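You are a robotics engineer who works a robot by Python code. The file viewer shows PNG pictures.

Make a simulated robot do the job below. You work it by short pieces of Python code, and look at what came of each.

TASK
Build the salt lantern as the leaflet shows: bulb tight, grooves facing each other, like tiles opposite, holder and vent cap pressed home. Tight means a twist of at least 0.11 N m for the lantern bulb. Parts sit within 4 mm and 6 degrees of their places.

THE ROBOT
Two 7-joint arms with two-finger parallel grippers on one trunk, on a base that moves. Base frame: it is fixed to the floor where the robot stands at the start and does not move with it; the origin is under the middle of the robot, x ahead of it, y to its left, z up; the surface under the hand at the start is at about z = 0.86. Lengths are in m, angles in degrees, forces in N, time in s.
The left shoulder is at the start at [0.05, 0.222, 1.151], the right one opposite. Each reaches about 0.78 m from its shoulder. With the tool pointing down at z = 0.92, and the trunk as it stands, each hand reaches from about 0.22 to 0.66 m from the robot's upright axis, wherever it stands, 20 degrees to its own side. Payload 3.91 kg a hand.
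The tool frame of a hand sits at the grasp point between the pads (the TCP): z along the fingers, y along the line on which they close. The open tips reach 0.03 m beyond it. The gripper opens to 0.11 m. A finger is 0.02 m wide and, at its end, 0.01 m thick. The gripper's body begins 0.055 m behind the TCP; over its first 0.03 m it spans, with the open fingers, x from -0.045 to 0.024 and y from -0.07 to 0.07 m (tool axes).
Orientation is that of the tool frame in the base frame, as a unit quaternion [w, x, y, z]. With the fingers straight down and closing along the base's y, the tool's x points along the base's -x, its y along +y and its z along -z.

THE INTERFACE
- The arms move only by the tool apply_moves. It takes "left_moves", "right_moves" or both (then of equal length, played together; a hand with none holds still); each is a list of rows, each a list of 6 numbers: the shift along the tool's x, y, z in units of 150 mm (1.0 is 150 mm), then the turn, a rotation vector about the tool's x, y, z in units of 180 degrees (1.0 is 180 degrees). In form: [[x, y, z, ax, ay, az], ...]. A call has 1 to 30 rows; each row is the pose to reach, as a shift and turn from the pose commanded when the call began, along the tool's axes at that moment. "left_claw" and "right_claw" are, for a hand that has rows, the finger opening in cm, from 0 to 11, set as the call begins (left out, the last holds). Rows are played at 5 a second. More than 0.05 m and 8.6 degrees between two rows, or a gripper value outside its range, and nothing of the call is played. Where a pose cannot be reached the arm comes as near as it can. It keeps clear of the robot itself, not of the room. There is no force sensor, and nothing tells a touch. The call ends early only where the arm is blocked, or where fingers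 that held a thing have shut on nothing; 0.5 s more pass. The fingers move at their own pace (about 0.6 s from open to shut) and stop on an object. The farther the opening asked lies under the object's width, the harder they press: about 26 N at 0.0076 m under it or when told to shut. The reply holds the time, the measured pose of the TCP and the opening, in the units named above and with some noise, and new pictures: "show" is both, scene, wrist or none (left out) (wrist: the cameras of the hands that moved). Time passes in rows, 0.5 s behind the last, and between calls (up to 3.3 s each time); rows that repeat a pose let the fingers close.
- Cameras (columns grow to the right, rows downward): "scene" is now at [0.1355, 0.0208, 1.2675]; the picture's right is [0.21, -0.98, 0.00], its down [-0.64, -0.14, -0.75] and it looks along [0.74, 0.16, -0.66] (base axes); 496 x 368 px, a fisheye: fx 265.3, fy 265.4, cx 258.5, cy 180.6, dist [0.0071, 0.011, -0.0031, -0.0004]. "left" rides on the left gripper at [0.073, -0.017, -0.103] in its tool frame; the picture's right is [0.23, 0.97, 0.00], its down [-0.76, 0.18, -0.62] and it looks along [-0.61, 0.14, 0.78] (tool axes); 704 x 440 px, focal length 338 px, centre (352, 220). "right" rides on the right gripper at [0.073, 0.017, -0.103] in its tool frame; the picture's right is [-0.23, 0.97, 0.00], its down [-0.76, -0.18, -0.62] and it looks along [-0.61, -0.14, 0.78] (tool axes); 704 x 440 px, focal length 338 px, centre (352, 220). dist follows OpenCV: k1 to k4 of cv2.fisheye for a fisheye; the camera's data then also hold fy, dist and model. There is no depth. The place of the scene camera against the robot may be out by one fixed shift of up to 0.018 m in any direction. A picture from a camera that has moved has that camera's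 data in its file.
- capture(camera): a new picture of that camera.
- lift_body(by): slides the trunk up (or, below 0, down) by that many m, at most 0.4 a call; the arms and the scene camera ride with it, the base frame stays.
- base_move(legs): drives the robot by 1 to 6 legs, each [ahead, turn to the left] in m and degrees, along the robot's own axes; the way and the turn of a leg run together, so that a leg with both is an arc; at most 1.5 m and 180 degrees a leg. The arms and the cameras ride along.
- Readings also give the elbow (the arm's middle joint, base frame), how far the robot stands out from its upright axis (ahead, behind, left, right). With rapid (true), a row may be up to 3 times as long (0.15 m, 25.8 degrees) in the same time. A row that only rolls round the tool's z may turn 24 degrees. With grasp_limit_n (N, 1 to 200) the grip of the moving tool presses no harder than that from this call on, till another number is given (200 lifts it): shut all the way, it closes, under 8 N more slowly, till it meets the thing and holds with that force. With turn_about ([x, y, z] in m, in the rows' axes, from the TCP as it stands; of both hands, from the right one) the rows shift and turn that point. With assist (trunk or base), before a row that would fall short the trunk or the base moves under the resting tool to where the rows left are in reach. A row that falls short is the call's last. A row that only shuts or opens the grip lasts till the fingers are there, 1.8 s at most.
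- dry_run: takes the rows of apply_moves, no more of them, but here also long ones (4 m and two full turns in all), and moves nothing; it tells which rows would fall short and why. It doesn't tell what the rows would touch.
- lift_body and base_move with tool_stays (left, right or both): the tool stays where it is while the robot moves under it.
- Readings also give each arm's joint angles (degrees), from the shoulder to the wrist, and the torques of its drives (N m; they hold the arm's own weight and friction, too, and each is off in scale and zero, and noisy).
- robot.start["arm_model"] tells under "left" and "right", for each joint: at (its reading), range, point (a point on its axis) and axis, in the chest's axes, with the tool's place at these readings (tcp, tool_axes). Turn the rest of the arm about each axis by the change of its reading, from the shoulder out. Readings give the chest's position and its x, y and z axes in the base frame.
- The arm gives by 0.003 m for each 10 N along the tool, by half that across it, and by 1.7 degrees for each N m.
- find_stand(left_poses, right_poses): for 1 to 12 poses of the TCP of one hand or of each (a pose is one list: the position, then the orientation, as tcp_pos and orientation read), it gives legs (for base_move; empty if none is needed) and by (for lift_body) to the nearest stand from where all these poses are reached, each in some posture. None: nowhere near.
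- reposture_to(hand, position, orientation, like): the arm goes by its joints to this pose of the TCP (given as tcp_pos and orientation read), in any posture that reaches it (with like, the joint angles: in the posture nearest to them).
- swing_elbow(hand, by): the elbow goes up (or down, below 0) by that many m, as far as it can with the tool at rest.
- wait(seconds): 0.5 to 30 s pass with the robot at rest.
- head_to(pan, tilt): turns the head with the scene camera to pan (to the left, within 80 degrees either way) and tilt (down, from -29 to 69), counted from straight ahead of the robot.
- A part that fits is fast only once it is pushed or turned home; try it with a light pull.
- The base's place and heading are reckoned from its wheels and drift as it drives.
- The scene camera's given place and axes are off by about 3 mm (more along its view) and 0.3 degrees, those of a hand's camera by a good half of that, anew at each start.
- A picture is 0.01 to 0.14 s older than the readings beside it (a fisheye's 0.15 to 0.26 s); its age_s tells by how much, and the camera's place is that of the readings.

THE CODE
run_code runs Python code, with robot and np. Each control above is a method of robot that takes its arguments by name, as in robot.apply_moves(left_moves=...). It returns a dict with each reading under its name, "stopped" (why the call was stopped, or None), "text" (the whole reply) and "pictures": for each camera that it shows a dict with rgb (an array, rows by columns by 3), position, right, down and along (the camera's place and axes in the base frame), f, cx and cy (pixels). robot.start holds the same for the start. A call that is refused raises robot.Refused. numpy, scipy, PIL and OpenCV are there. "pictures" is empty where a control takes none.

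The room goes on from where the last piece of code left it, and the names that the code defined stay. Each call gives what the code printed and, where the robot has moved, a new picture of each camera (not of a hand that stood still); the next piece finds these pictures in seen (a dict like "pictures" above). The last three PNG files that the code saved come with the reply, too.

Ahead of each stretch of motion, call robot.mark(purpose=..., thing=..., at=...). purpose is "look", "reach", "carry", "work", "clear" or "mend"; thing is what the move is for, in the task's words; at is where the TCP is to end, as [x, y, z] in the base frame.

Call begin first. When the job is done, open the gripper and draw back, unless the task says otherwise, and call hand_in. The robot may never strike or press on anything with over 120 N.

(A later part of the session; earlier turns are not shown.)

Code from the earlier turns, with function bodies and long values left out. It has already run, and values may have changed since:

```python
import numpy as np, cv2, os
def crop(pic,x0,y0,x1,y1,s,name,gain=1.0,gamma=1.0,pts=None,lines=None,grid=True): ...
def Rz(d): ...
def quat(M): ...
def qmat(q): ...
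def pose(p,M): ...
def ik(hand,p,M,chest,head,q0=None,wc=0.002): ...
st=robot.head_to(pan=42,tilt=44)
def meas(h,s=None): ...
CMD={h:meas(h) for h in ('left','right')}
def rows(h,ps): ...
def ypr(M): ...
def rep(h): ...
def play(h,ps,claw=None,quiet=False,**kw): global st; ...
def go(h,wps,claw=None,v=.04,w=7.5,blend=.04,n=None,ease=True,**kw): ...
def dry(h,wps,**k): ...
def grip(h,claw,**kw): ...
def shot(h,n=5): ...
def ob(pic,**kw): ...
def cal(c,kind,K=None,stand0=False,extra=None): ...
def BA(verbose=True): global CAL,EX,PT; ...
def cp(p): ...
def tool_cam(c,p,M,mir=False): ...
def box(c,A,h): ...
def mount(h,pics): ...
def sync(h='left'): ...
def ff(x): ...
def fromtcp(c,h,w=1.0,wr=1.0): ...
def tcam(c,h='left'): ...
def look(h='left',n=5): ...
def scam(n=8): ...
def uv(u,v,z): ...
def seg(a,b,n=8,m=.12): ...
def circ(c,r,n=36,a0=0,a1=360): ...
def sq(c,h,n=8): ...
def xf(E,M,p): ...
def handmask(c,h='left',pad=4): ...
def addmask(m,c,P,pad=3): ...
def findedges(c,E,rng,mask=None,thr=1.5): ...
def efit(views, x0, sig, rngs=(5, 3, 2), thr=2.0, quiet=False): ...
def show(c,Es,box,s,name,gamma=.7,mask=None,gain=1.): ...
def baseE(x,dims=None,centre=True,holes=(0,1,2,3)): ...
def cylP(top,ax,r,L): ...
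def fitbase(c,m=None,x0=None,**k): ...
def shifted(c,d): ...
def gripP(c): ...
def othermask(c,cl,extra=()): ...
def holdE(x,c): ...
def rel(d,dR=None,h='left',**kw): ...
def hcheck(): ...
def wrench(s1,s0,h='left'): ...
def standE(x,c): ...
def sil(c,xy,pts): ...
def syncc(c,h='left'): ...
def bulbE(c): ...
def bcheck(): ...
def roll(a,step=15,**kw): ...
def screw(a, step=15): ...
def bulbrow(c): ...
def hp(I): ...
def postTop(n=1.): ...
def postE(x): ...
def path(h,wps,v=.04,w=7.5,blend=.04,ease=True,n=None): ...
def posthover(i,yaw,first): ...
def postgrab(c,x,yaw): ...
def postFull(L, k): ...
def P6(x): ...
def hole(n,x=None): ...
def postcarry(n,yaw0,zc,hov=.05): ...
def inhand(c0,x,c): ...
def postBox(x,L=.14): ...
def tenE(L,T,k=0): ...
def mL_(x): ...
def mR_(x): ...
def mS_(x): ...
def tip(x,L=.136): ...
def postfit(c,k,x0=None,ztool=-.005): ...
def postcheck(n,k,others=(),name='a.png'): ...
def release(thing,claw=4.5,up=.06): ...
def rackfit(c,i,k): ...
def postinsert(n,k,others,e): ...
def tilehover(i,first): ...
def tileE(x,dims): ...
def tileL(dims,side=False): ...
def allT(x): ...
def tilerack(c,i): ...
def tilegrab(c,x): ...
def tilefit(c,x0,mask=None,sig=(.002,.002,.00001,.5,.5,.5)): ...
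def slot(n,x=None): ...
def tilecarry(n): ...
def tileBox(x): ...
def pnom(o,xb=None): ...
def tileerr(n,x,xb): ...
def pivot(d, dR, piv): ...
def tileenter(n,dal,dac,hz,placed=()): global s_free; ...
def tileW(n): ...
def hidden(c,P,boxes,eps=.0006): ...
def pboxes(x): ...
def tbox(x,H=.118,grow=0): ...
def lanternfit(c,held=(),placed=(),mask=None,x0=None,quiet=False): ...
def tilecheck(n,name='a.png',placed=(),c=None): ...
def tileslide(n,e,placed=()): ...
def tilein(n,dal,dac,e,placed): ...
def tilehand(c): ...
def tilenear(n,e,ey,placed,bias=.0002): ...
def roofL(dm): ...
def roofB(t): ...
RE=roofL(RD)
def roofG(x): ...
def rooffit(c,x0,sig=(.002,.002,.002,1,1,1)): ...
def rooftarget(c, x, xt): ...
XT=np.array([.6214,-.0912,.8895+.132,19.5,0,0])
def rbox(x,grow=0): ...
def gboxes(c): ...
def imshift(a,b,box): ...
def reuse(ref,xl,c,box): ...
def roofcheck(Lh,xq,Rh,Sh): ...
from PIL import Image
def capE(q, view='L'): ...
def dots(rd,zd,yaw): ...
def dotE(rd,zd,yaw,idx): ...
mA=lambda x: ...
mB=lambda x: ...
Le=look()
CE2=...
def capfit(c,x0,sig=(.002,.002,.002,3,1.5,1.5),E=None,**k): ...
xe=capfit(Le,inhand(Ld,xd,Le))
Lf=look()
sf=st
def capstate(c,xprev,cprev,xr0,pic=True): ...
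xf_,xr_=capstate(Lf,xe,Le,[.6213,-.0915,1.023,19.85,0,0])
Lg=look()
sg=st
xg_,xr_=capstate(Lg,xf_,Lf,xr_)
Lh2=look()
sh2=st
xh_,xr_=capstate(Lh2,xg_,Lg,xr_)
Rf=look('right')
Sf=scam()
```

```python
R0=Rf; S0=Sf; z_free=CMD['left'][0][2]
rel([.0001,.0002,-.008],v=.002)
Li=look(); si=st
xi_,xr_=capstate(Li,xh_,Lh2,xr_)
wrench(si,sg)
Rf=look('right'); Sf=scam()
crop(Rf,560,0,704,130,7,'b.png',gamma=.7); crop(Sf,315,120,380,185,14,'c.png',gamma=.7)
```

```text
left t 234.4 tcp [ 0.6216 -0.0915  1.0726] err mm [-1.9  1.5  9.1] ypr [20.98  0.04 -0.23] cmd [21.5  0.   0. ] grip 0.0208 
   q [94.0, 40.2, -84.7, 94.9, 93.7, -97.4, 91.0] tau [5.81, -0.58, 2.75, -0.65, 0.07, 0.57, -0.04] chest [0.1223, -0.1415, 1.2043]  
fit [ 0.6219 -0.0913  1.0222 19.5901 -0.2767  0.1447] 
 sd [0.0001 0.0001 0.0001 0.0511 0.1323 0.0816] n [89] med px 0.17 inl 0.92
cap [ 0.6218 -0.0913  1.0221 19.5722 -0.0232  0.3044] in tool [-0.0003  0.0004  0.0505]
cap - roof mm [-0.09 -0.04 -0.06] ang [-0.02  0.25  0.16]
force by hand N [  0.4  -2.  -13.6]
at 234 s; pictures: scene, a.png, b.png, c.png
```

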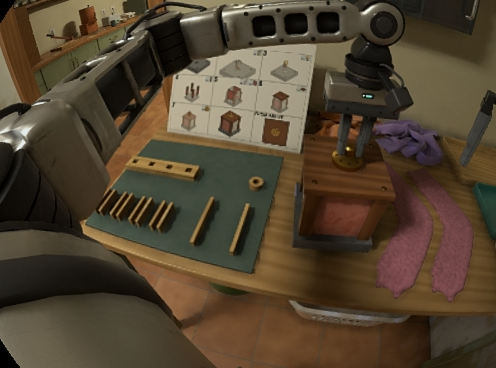

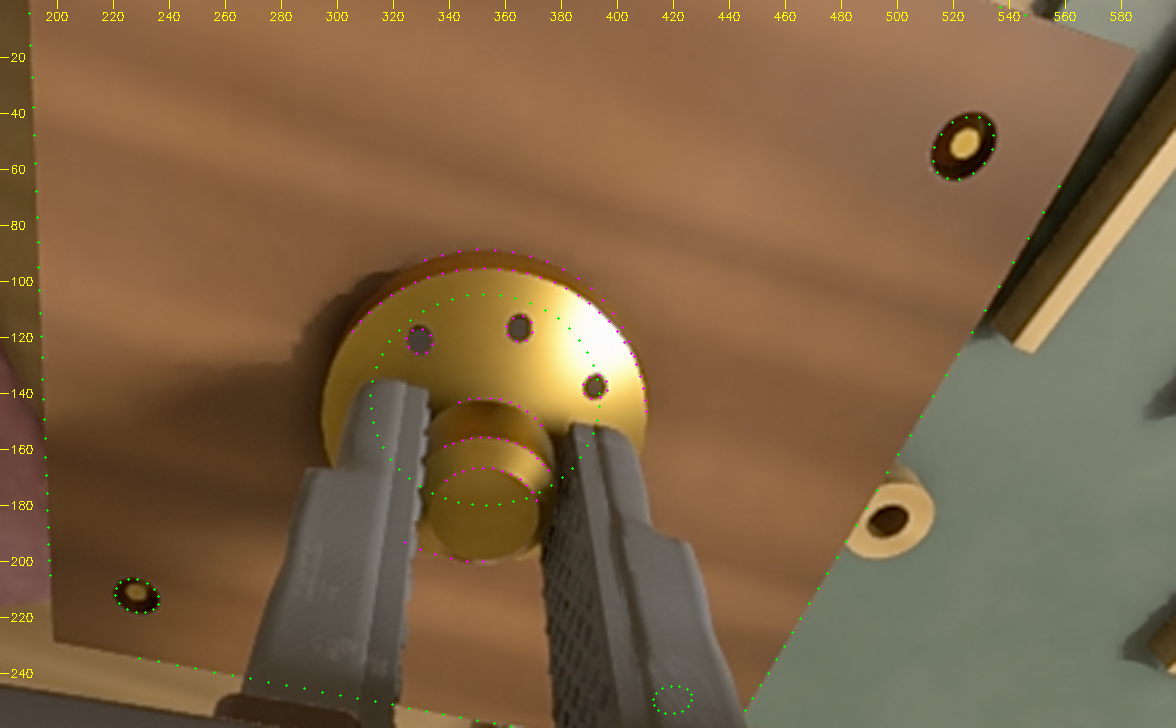

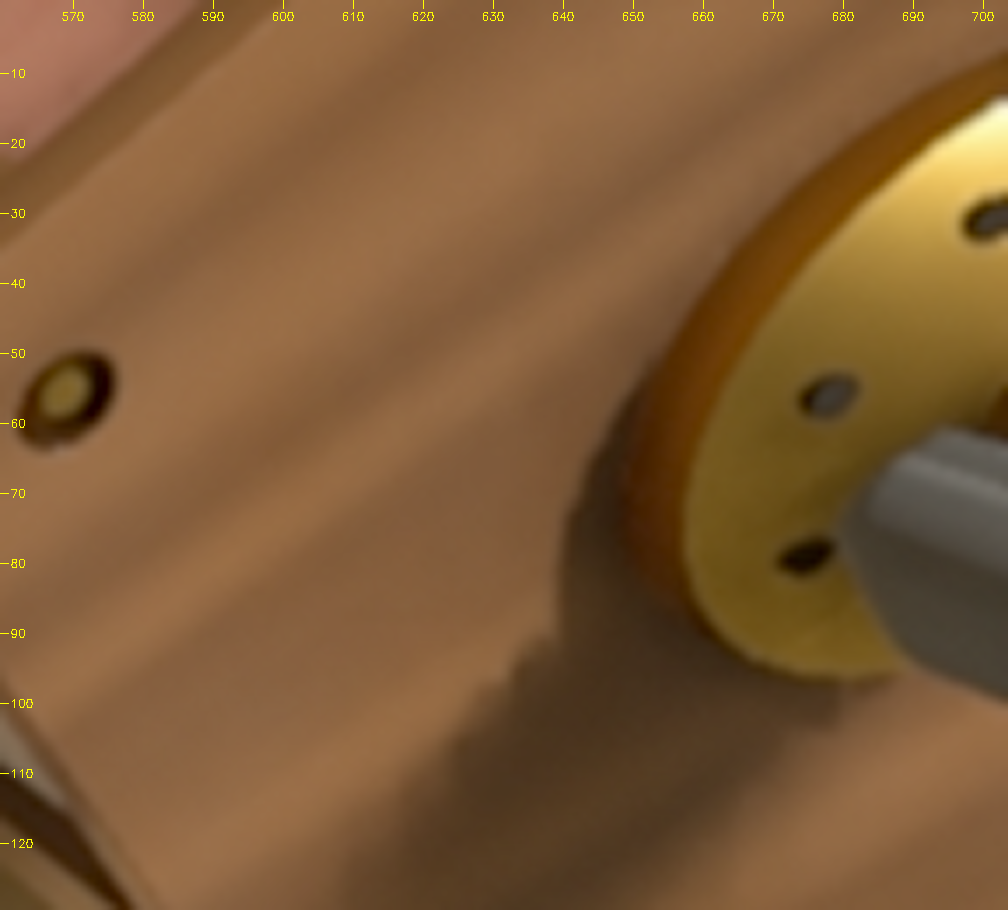

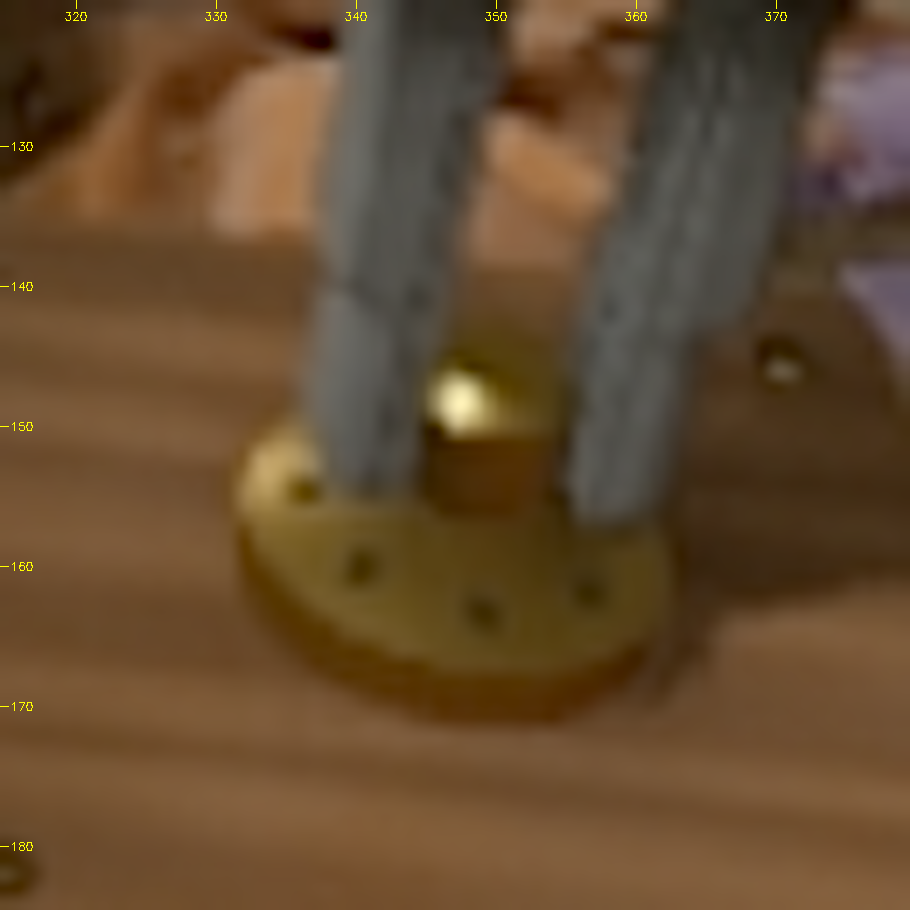

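```python
R1=Rf; S1=Sf
rel([0,0,.0093],v=.003)
Lj=look(); sj=st
xj_,xr_=capstate(Lj,xi_,Li,xr_)
wrench(sj,sg)
Rf=look('right'); Sf=scam()
crop(Rf,560,0,704,130,7,'b.png',gamma=.7); crop(Sf,285,115,405,255,7,'c.png',gamma=.7)
```

```text
left t 235.8 tcp [ 0.6218 -0.0921  1.0731] err mm [-1.7  0.9  0.3] ypr [21.09  0.38 -0.16] cmd [21.5  0.   0. ] grip 0.0208 
   q [94.1, 40.2, -84.4, 94.7, 94.2, -97.8, 90.9] tau [12.79, -0.02, 7.24, -0.66, 0.03, 0.04, -0.01] chest [0.1237, -0.1418, 1.2039]  
fit [ 0.6217 -0.0917  1.0228 19.6318 -0.3411  0.45  ] 
 sd [0.0001 0.0001 0.0001 0.0507 0.1333 0.0863] n [90] med px 0.16 inl 0.90
cap [ 0.6217 -0.0919  1.0227 19.6009  0.0486  0.5942] in tool [-0.0003  0.0003  0.0504]
cap - roof mm [-0.   -0.12 -0.07] ang [-0.03  0.39  0.14]
force by hand N [-0.5  0.7  2.9]
at 236 s; pictures: scene, a.png, b.png, c.png
```

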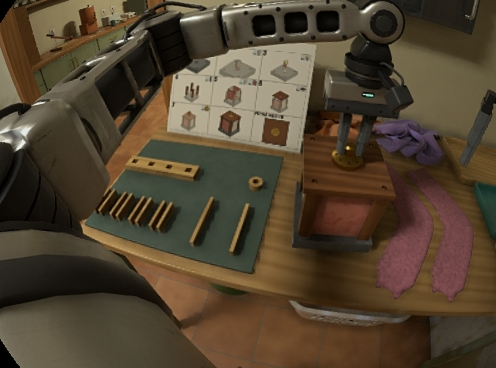

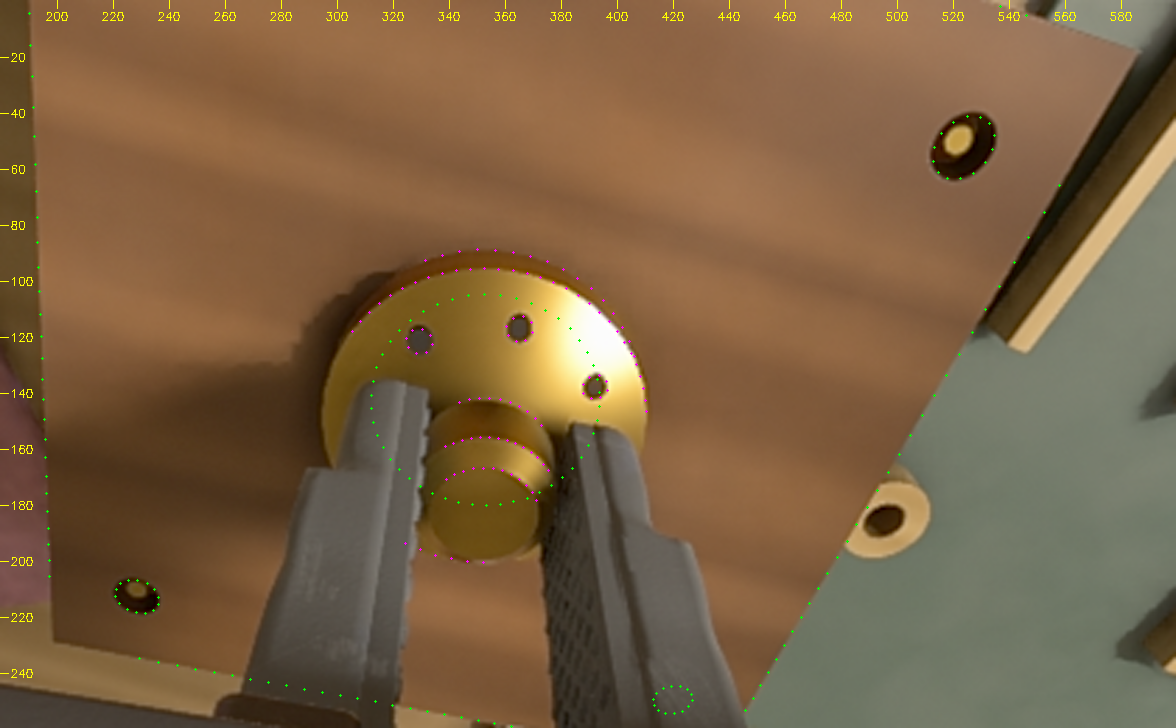

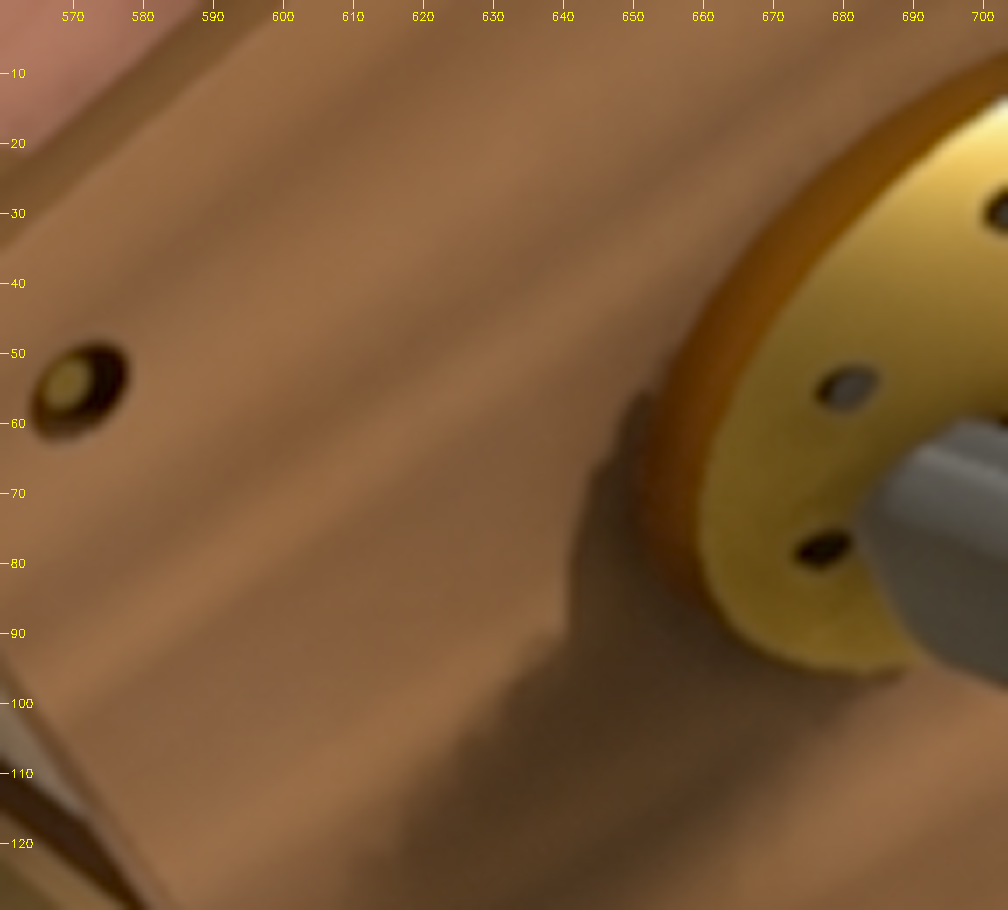

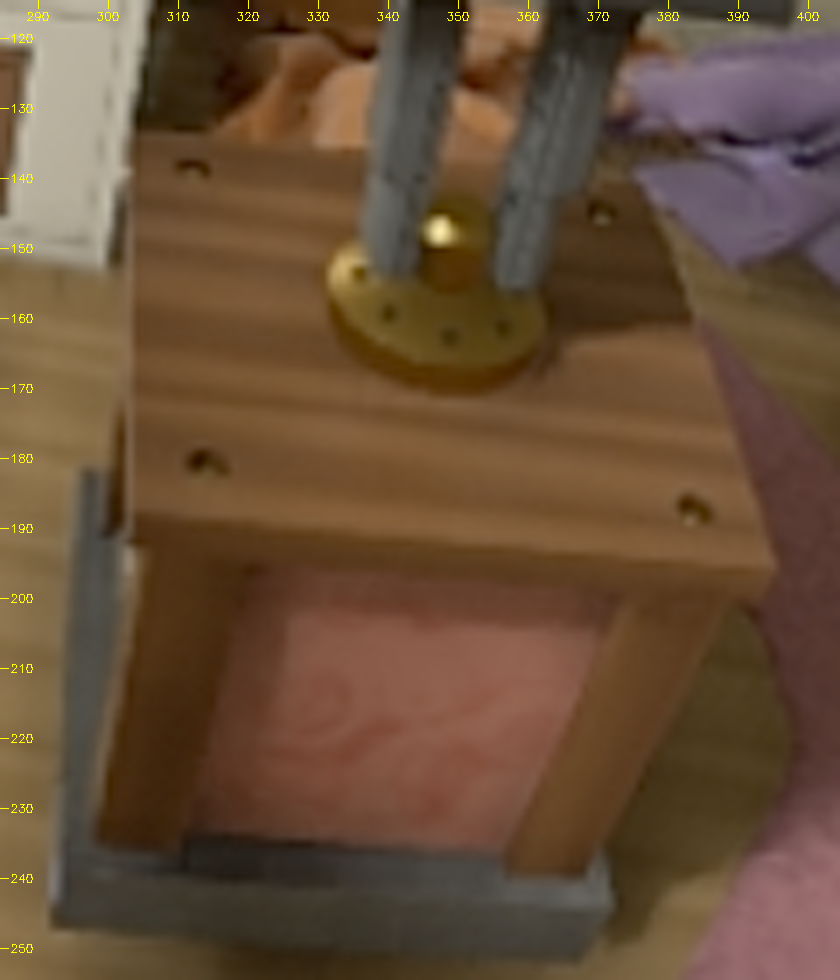

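```python
rel([0,0,-.0035],v=.002)
Lk=look(); sk=st
xk_,xr_=capstate(Lk,xj_,Lj,xr_,pic=False)
wrench(sk,sg)
Ll=release('vent cap',5.5)
xl_,xr_=capstate(Ll,xk_,Lk,xr_)
Rf=look('right'); Sf=scam()
crop(Rf,420,0,704,230,3.8,'b.png',gamma=.7); crop(Sf,285,115,405,255,7,'c.png',gamma=.7)
```

```text
left t 236.6 tcp [ 0.6223 -0.0917  1.0722] err mm [-1.2  1.3  2.9] ypr [20.98  0.15 -0.2 ] cmd [21.5  0.   0. ] grip 0.0208 
   q [93.9, 40.2, -84.5, 94.9, 93.8, -97.5, 91.0] tau [10.61, -0.55, 6.11, -1.06, -0.05, 0.19, -0.04] chest [0.1234, -0.1418, 1.204]  
fit [ 0.6225 -0.0914  1.0218 19.6095 -0.307   0.2133] 
 sd [0.0001 0.0001 0.0001 0.0504 0.1319 0.084 ] n [87] med px 0.15 inl 0.91
cap [ 0.6224 -0.0915  1.0218 19.5767  0.0789  0.3584] in tool [-0.0003  0.0003  0.0504]
cap - roof mm [-0.09 -0.07  0.  ] ang [-0.03  0.39  0.15]
force by hand N [ 0.2 -0.  -1.8]
left t 237.4 tcp [ 0.6226 -0.0928  1.0719] err mm [-0.9  0.2  2.6] ypr [20.98  0.15 -0.2 ] cmd [21.5  0.   0. ] grip 0.0547 
   q [93.8, 40.3, -84.6, 95.0, 93.7, -97.5, 91.0] tau [11.38, -0.12, 6.54, -0.48, 0.03, 0.13, 0.03] chest [0.1235, -0.1418, 1.2039]  
fit [ 0.6225 -0.0927  1.0227 19.528  -0.2886  0.1754] 
 sd [0.0001 0.0001 0.0001 0.0602 0.1445 0.0851] n [80] med px 0.12 inl 0.90
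cap [ 0.6224 -0.0928  1.0231 19.479   0.1049  0.0402] in tool [0.0001 0.0002 0.0488]
cap - roof mm [-0.09 -0.14  0.39] ang [-0.05  0.39 -0.14]
at 237 s; pictures: scene, left, a.png, b.png, c.png
```

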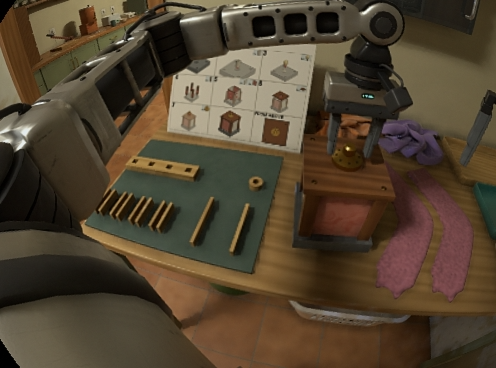

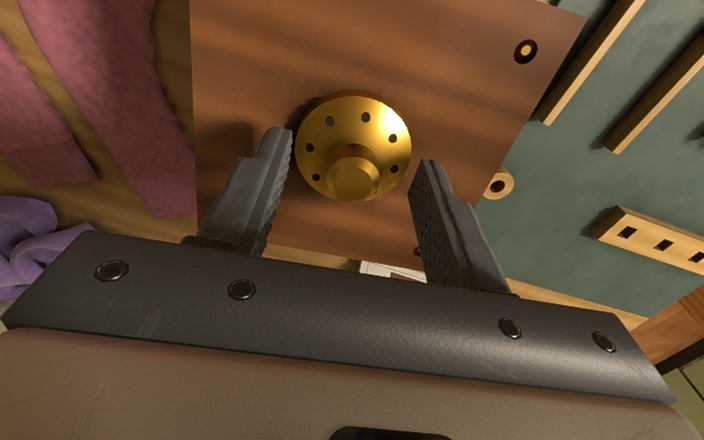

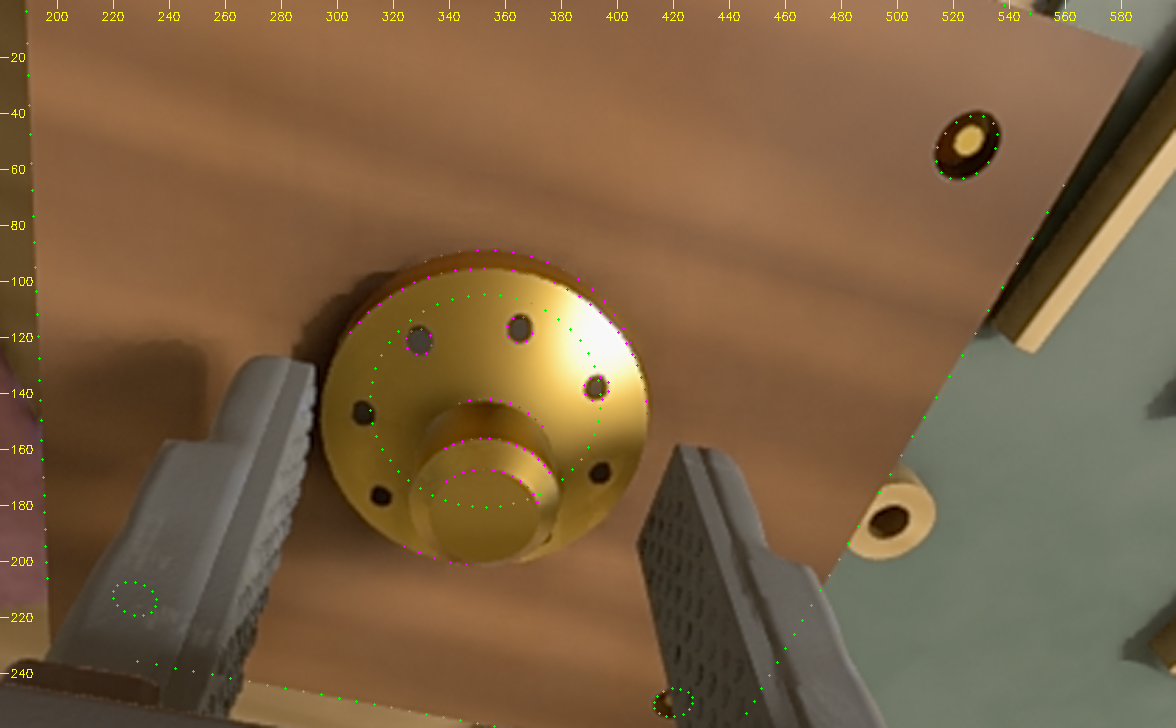

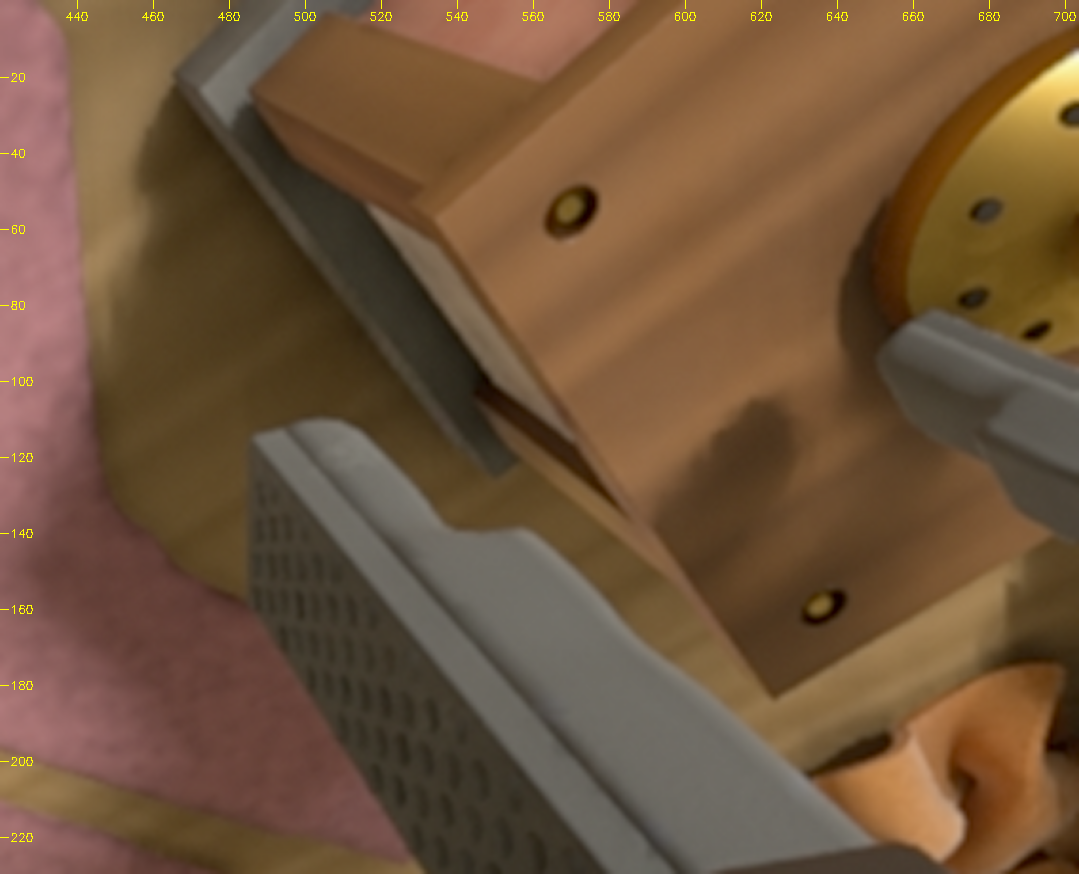

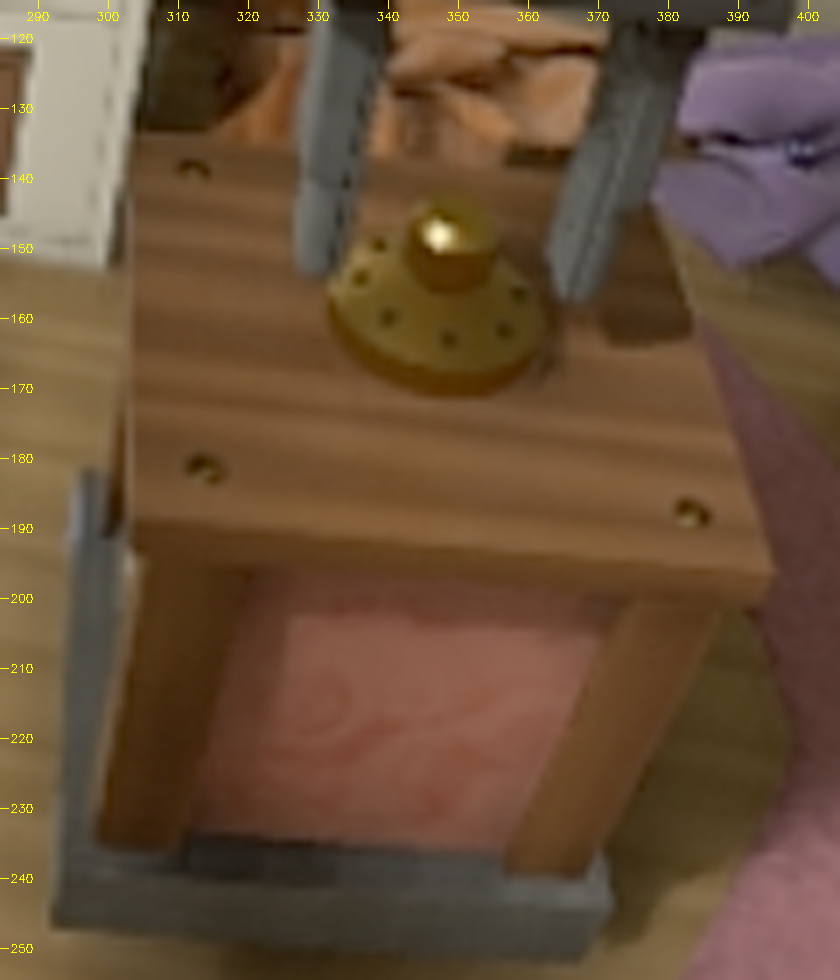

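```python
p0,M0=CMD['left']
tgt=np.array([.56,.07,1.15])
W=[(p0+[0,0,.055],None,.028),(tgt,None)]
dry('left',W)
robot.mark(purpose='clear',thing='vent cap',at=tgt.tolist())
go('left',W,claw=9,blend=.025)
Lm=look(); Sm=scam(); Rm=look('right')
Image.fromarray(Lm['rgb']).resize((1408,880),Image.LANCZOS).save('L.png')
Image.fromarray(Sm['rgb']).resize((1240,920),Image.LANCZOS).save('S.png')
Image.fromarray(Rm['rgb']).resize((1056,660),Image.LANCZOS).save('R.png')
```

```text
9 rows; every row is in reach
left t 239.5 tcp [0.5581 0.0713 1.149 ] err mm [-1.9  1.3 -1. ] ypr [20.98  0.06 -0.34] cmd [20.97  0.14 -0.19] grip 0.0897 
   q [102.8, 70.4, -77.5, 113.1, 104.4, -110.4, 81.6] tau [7.56, -2.19, 5.63, -1.42, 0.05, 0.01, 0.05] chest [0.1226, -0.142, 1.203]
at 240 s; pictures: scene, left, L.png, S.png, R.png
```

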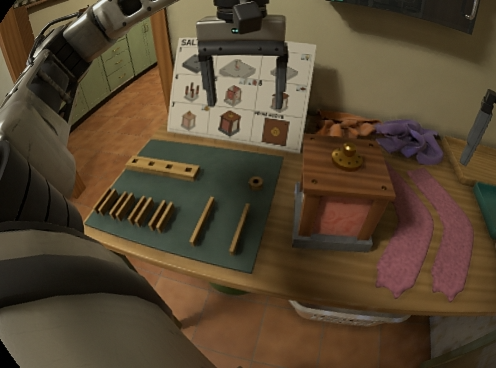

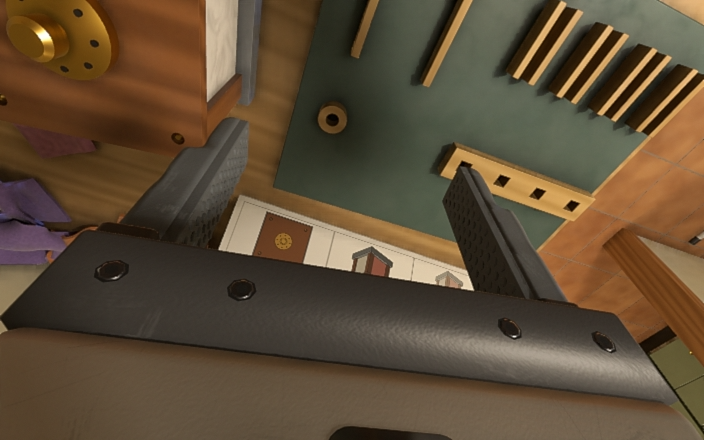

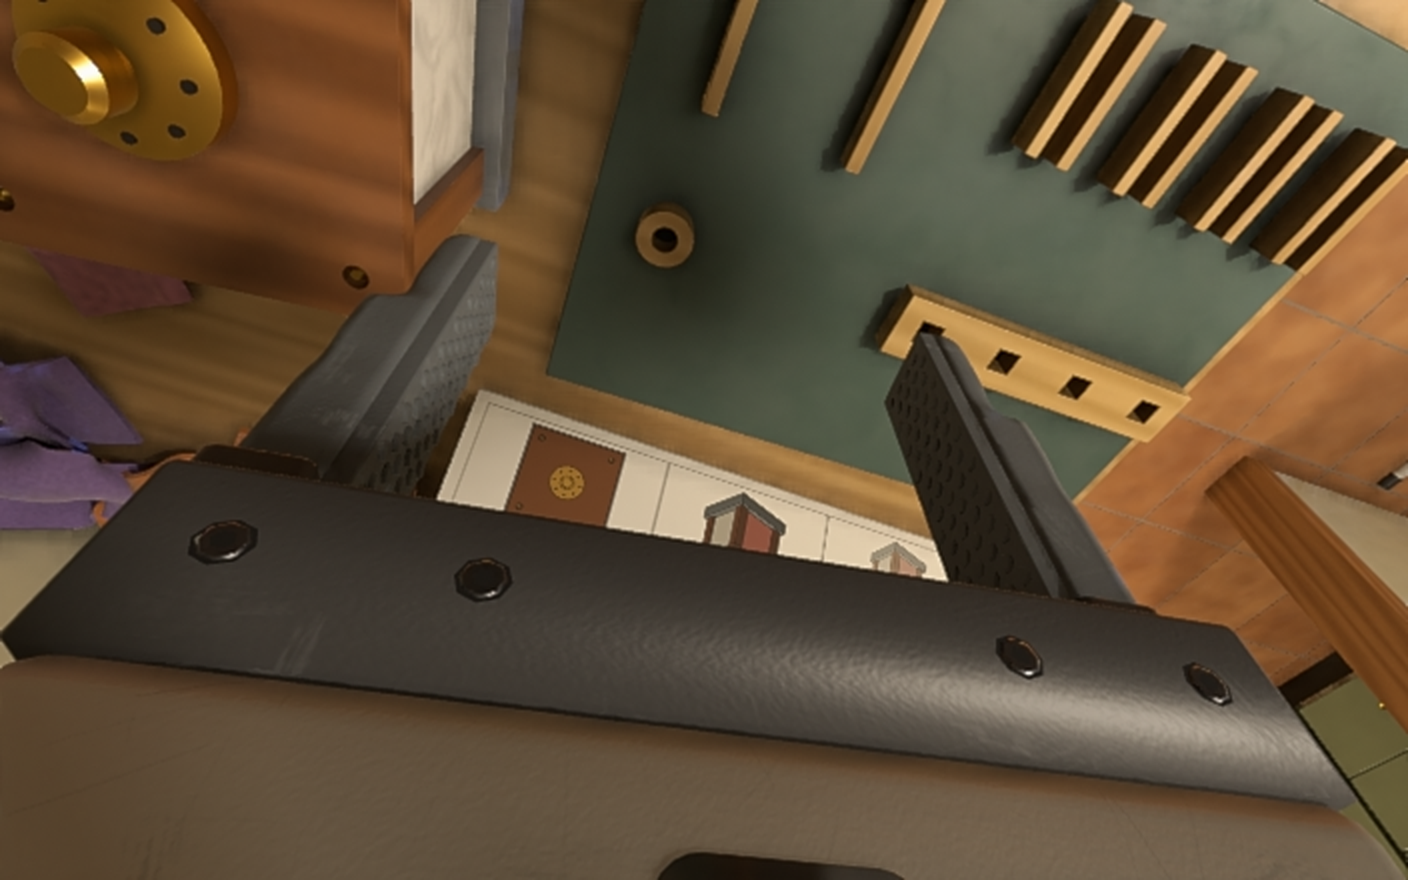

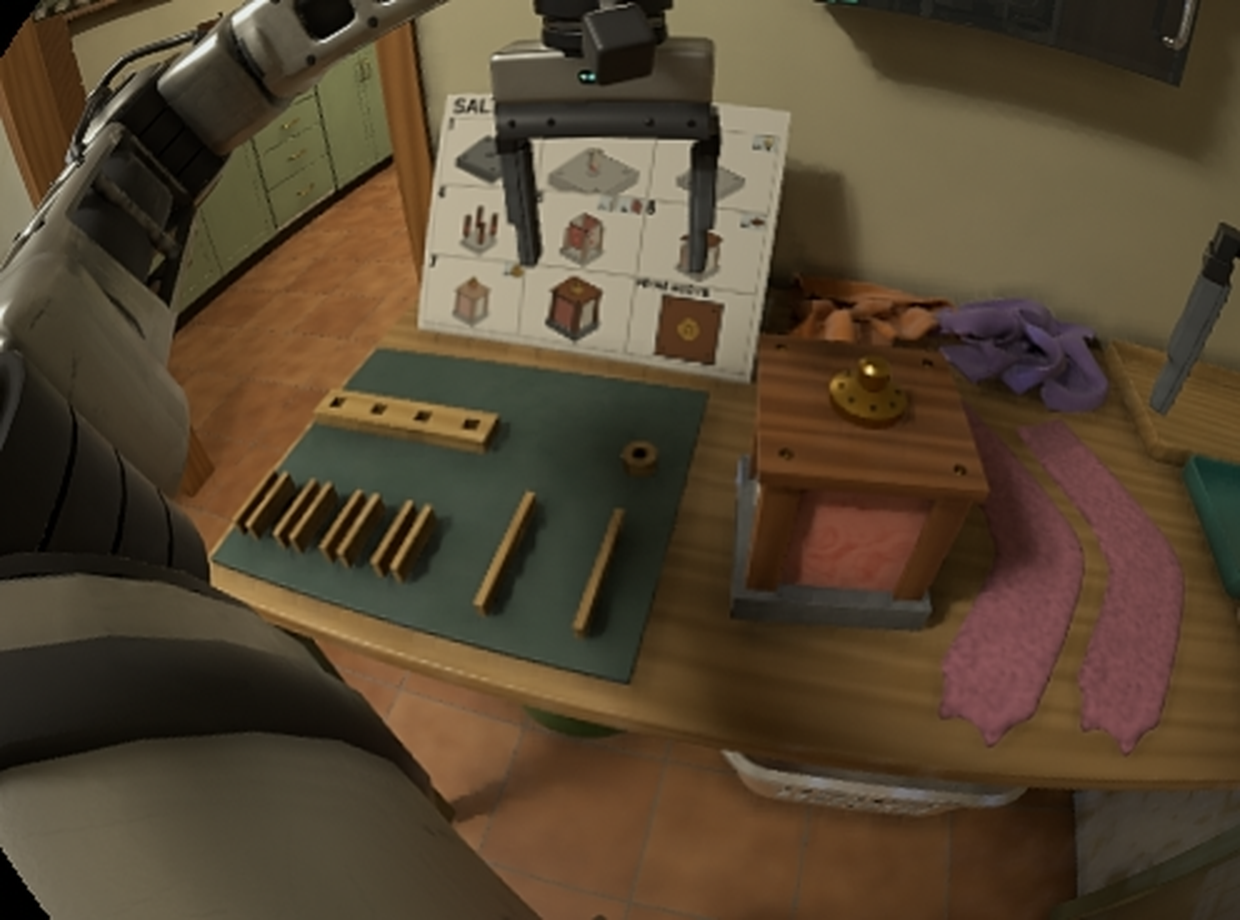

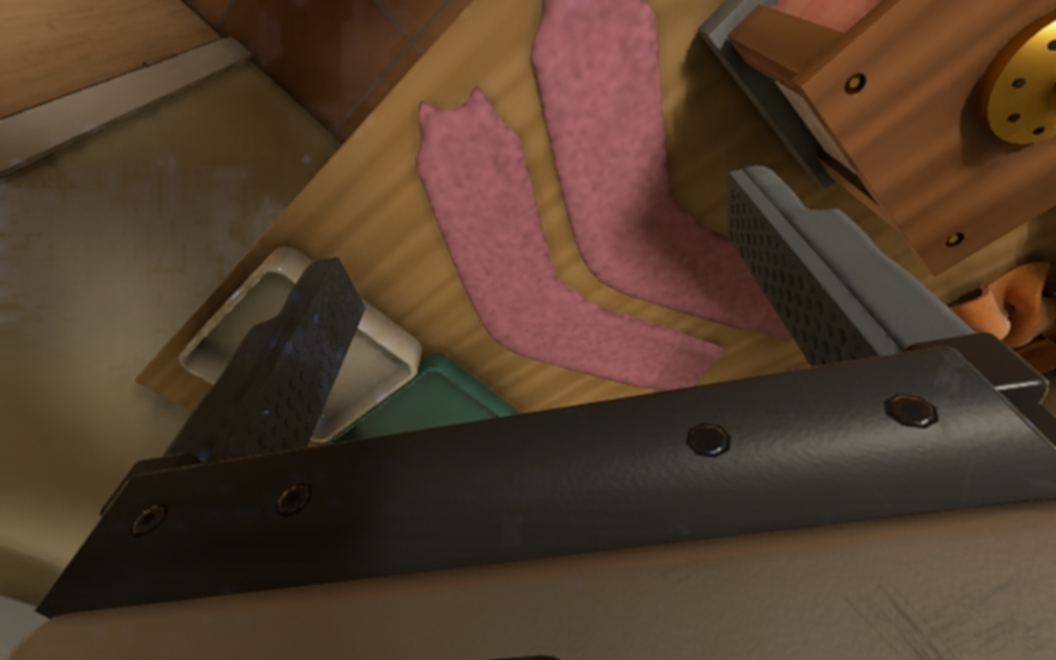

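```python
P=robot.start['pictures']; print(P.keys())
Image.fromarray(np.array(P['scene']['rgb']).astype(np.uint8)).resize((1240,920),Image.LANCZOS).save('a.png')
if 'left' in P: Image.fromarray(np.array(P['left']['rgb']).astype(np.uint8)).resize((1056,660),Image.LANCZOS).save('b.png')
x=rooffit(Lm,[.6215,-.0915,1.022,19.6,0,0],sig=(.002,.002,.002,1,.3,.3)); print(np.round((x[:3]-XT[:3])*1e3,1))
```

```text
dict_keys(['scene', 'right', 'left'])
fit [ 0.6225 -0.0915  1.0186 19.4715  0.1558 -1.3014] 
 sd [0.0005 0.0002 0.0008 0.1404 0.2417 0.2205] n [69] med px 0.19 inl 0.83
[ 1.1 -0.3 -2.9]
at 240 s; pictures: a.png, b.png
```

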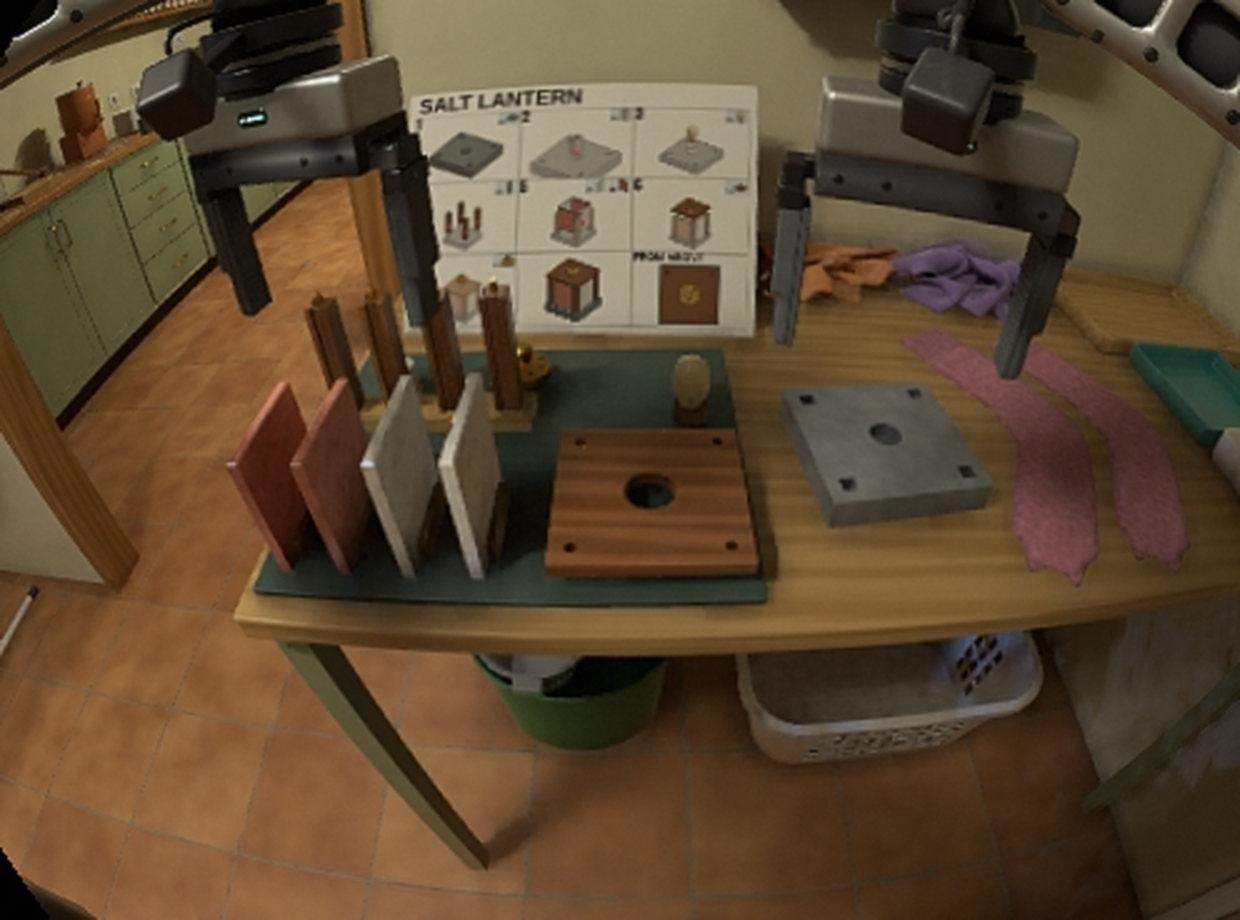

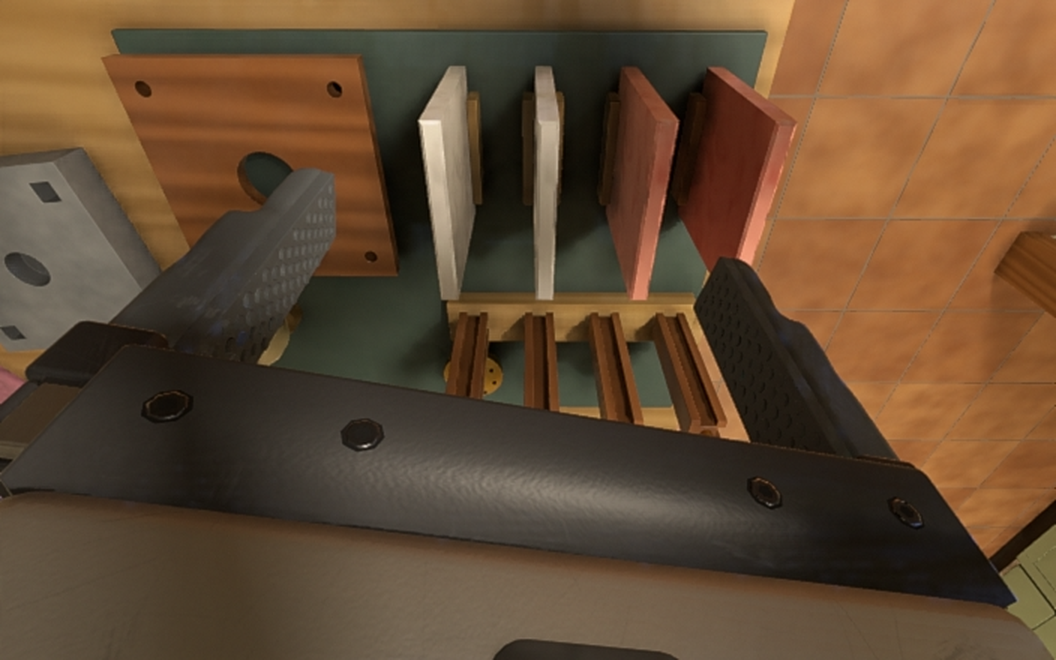

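Request:
hand_in()

```text
Handed in.
```

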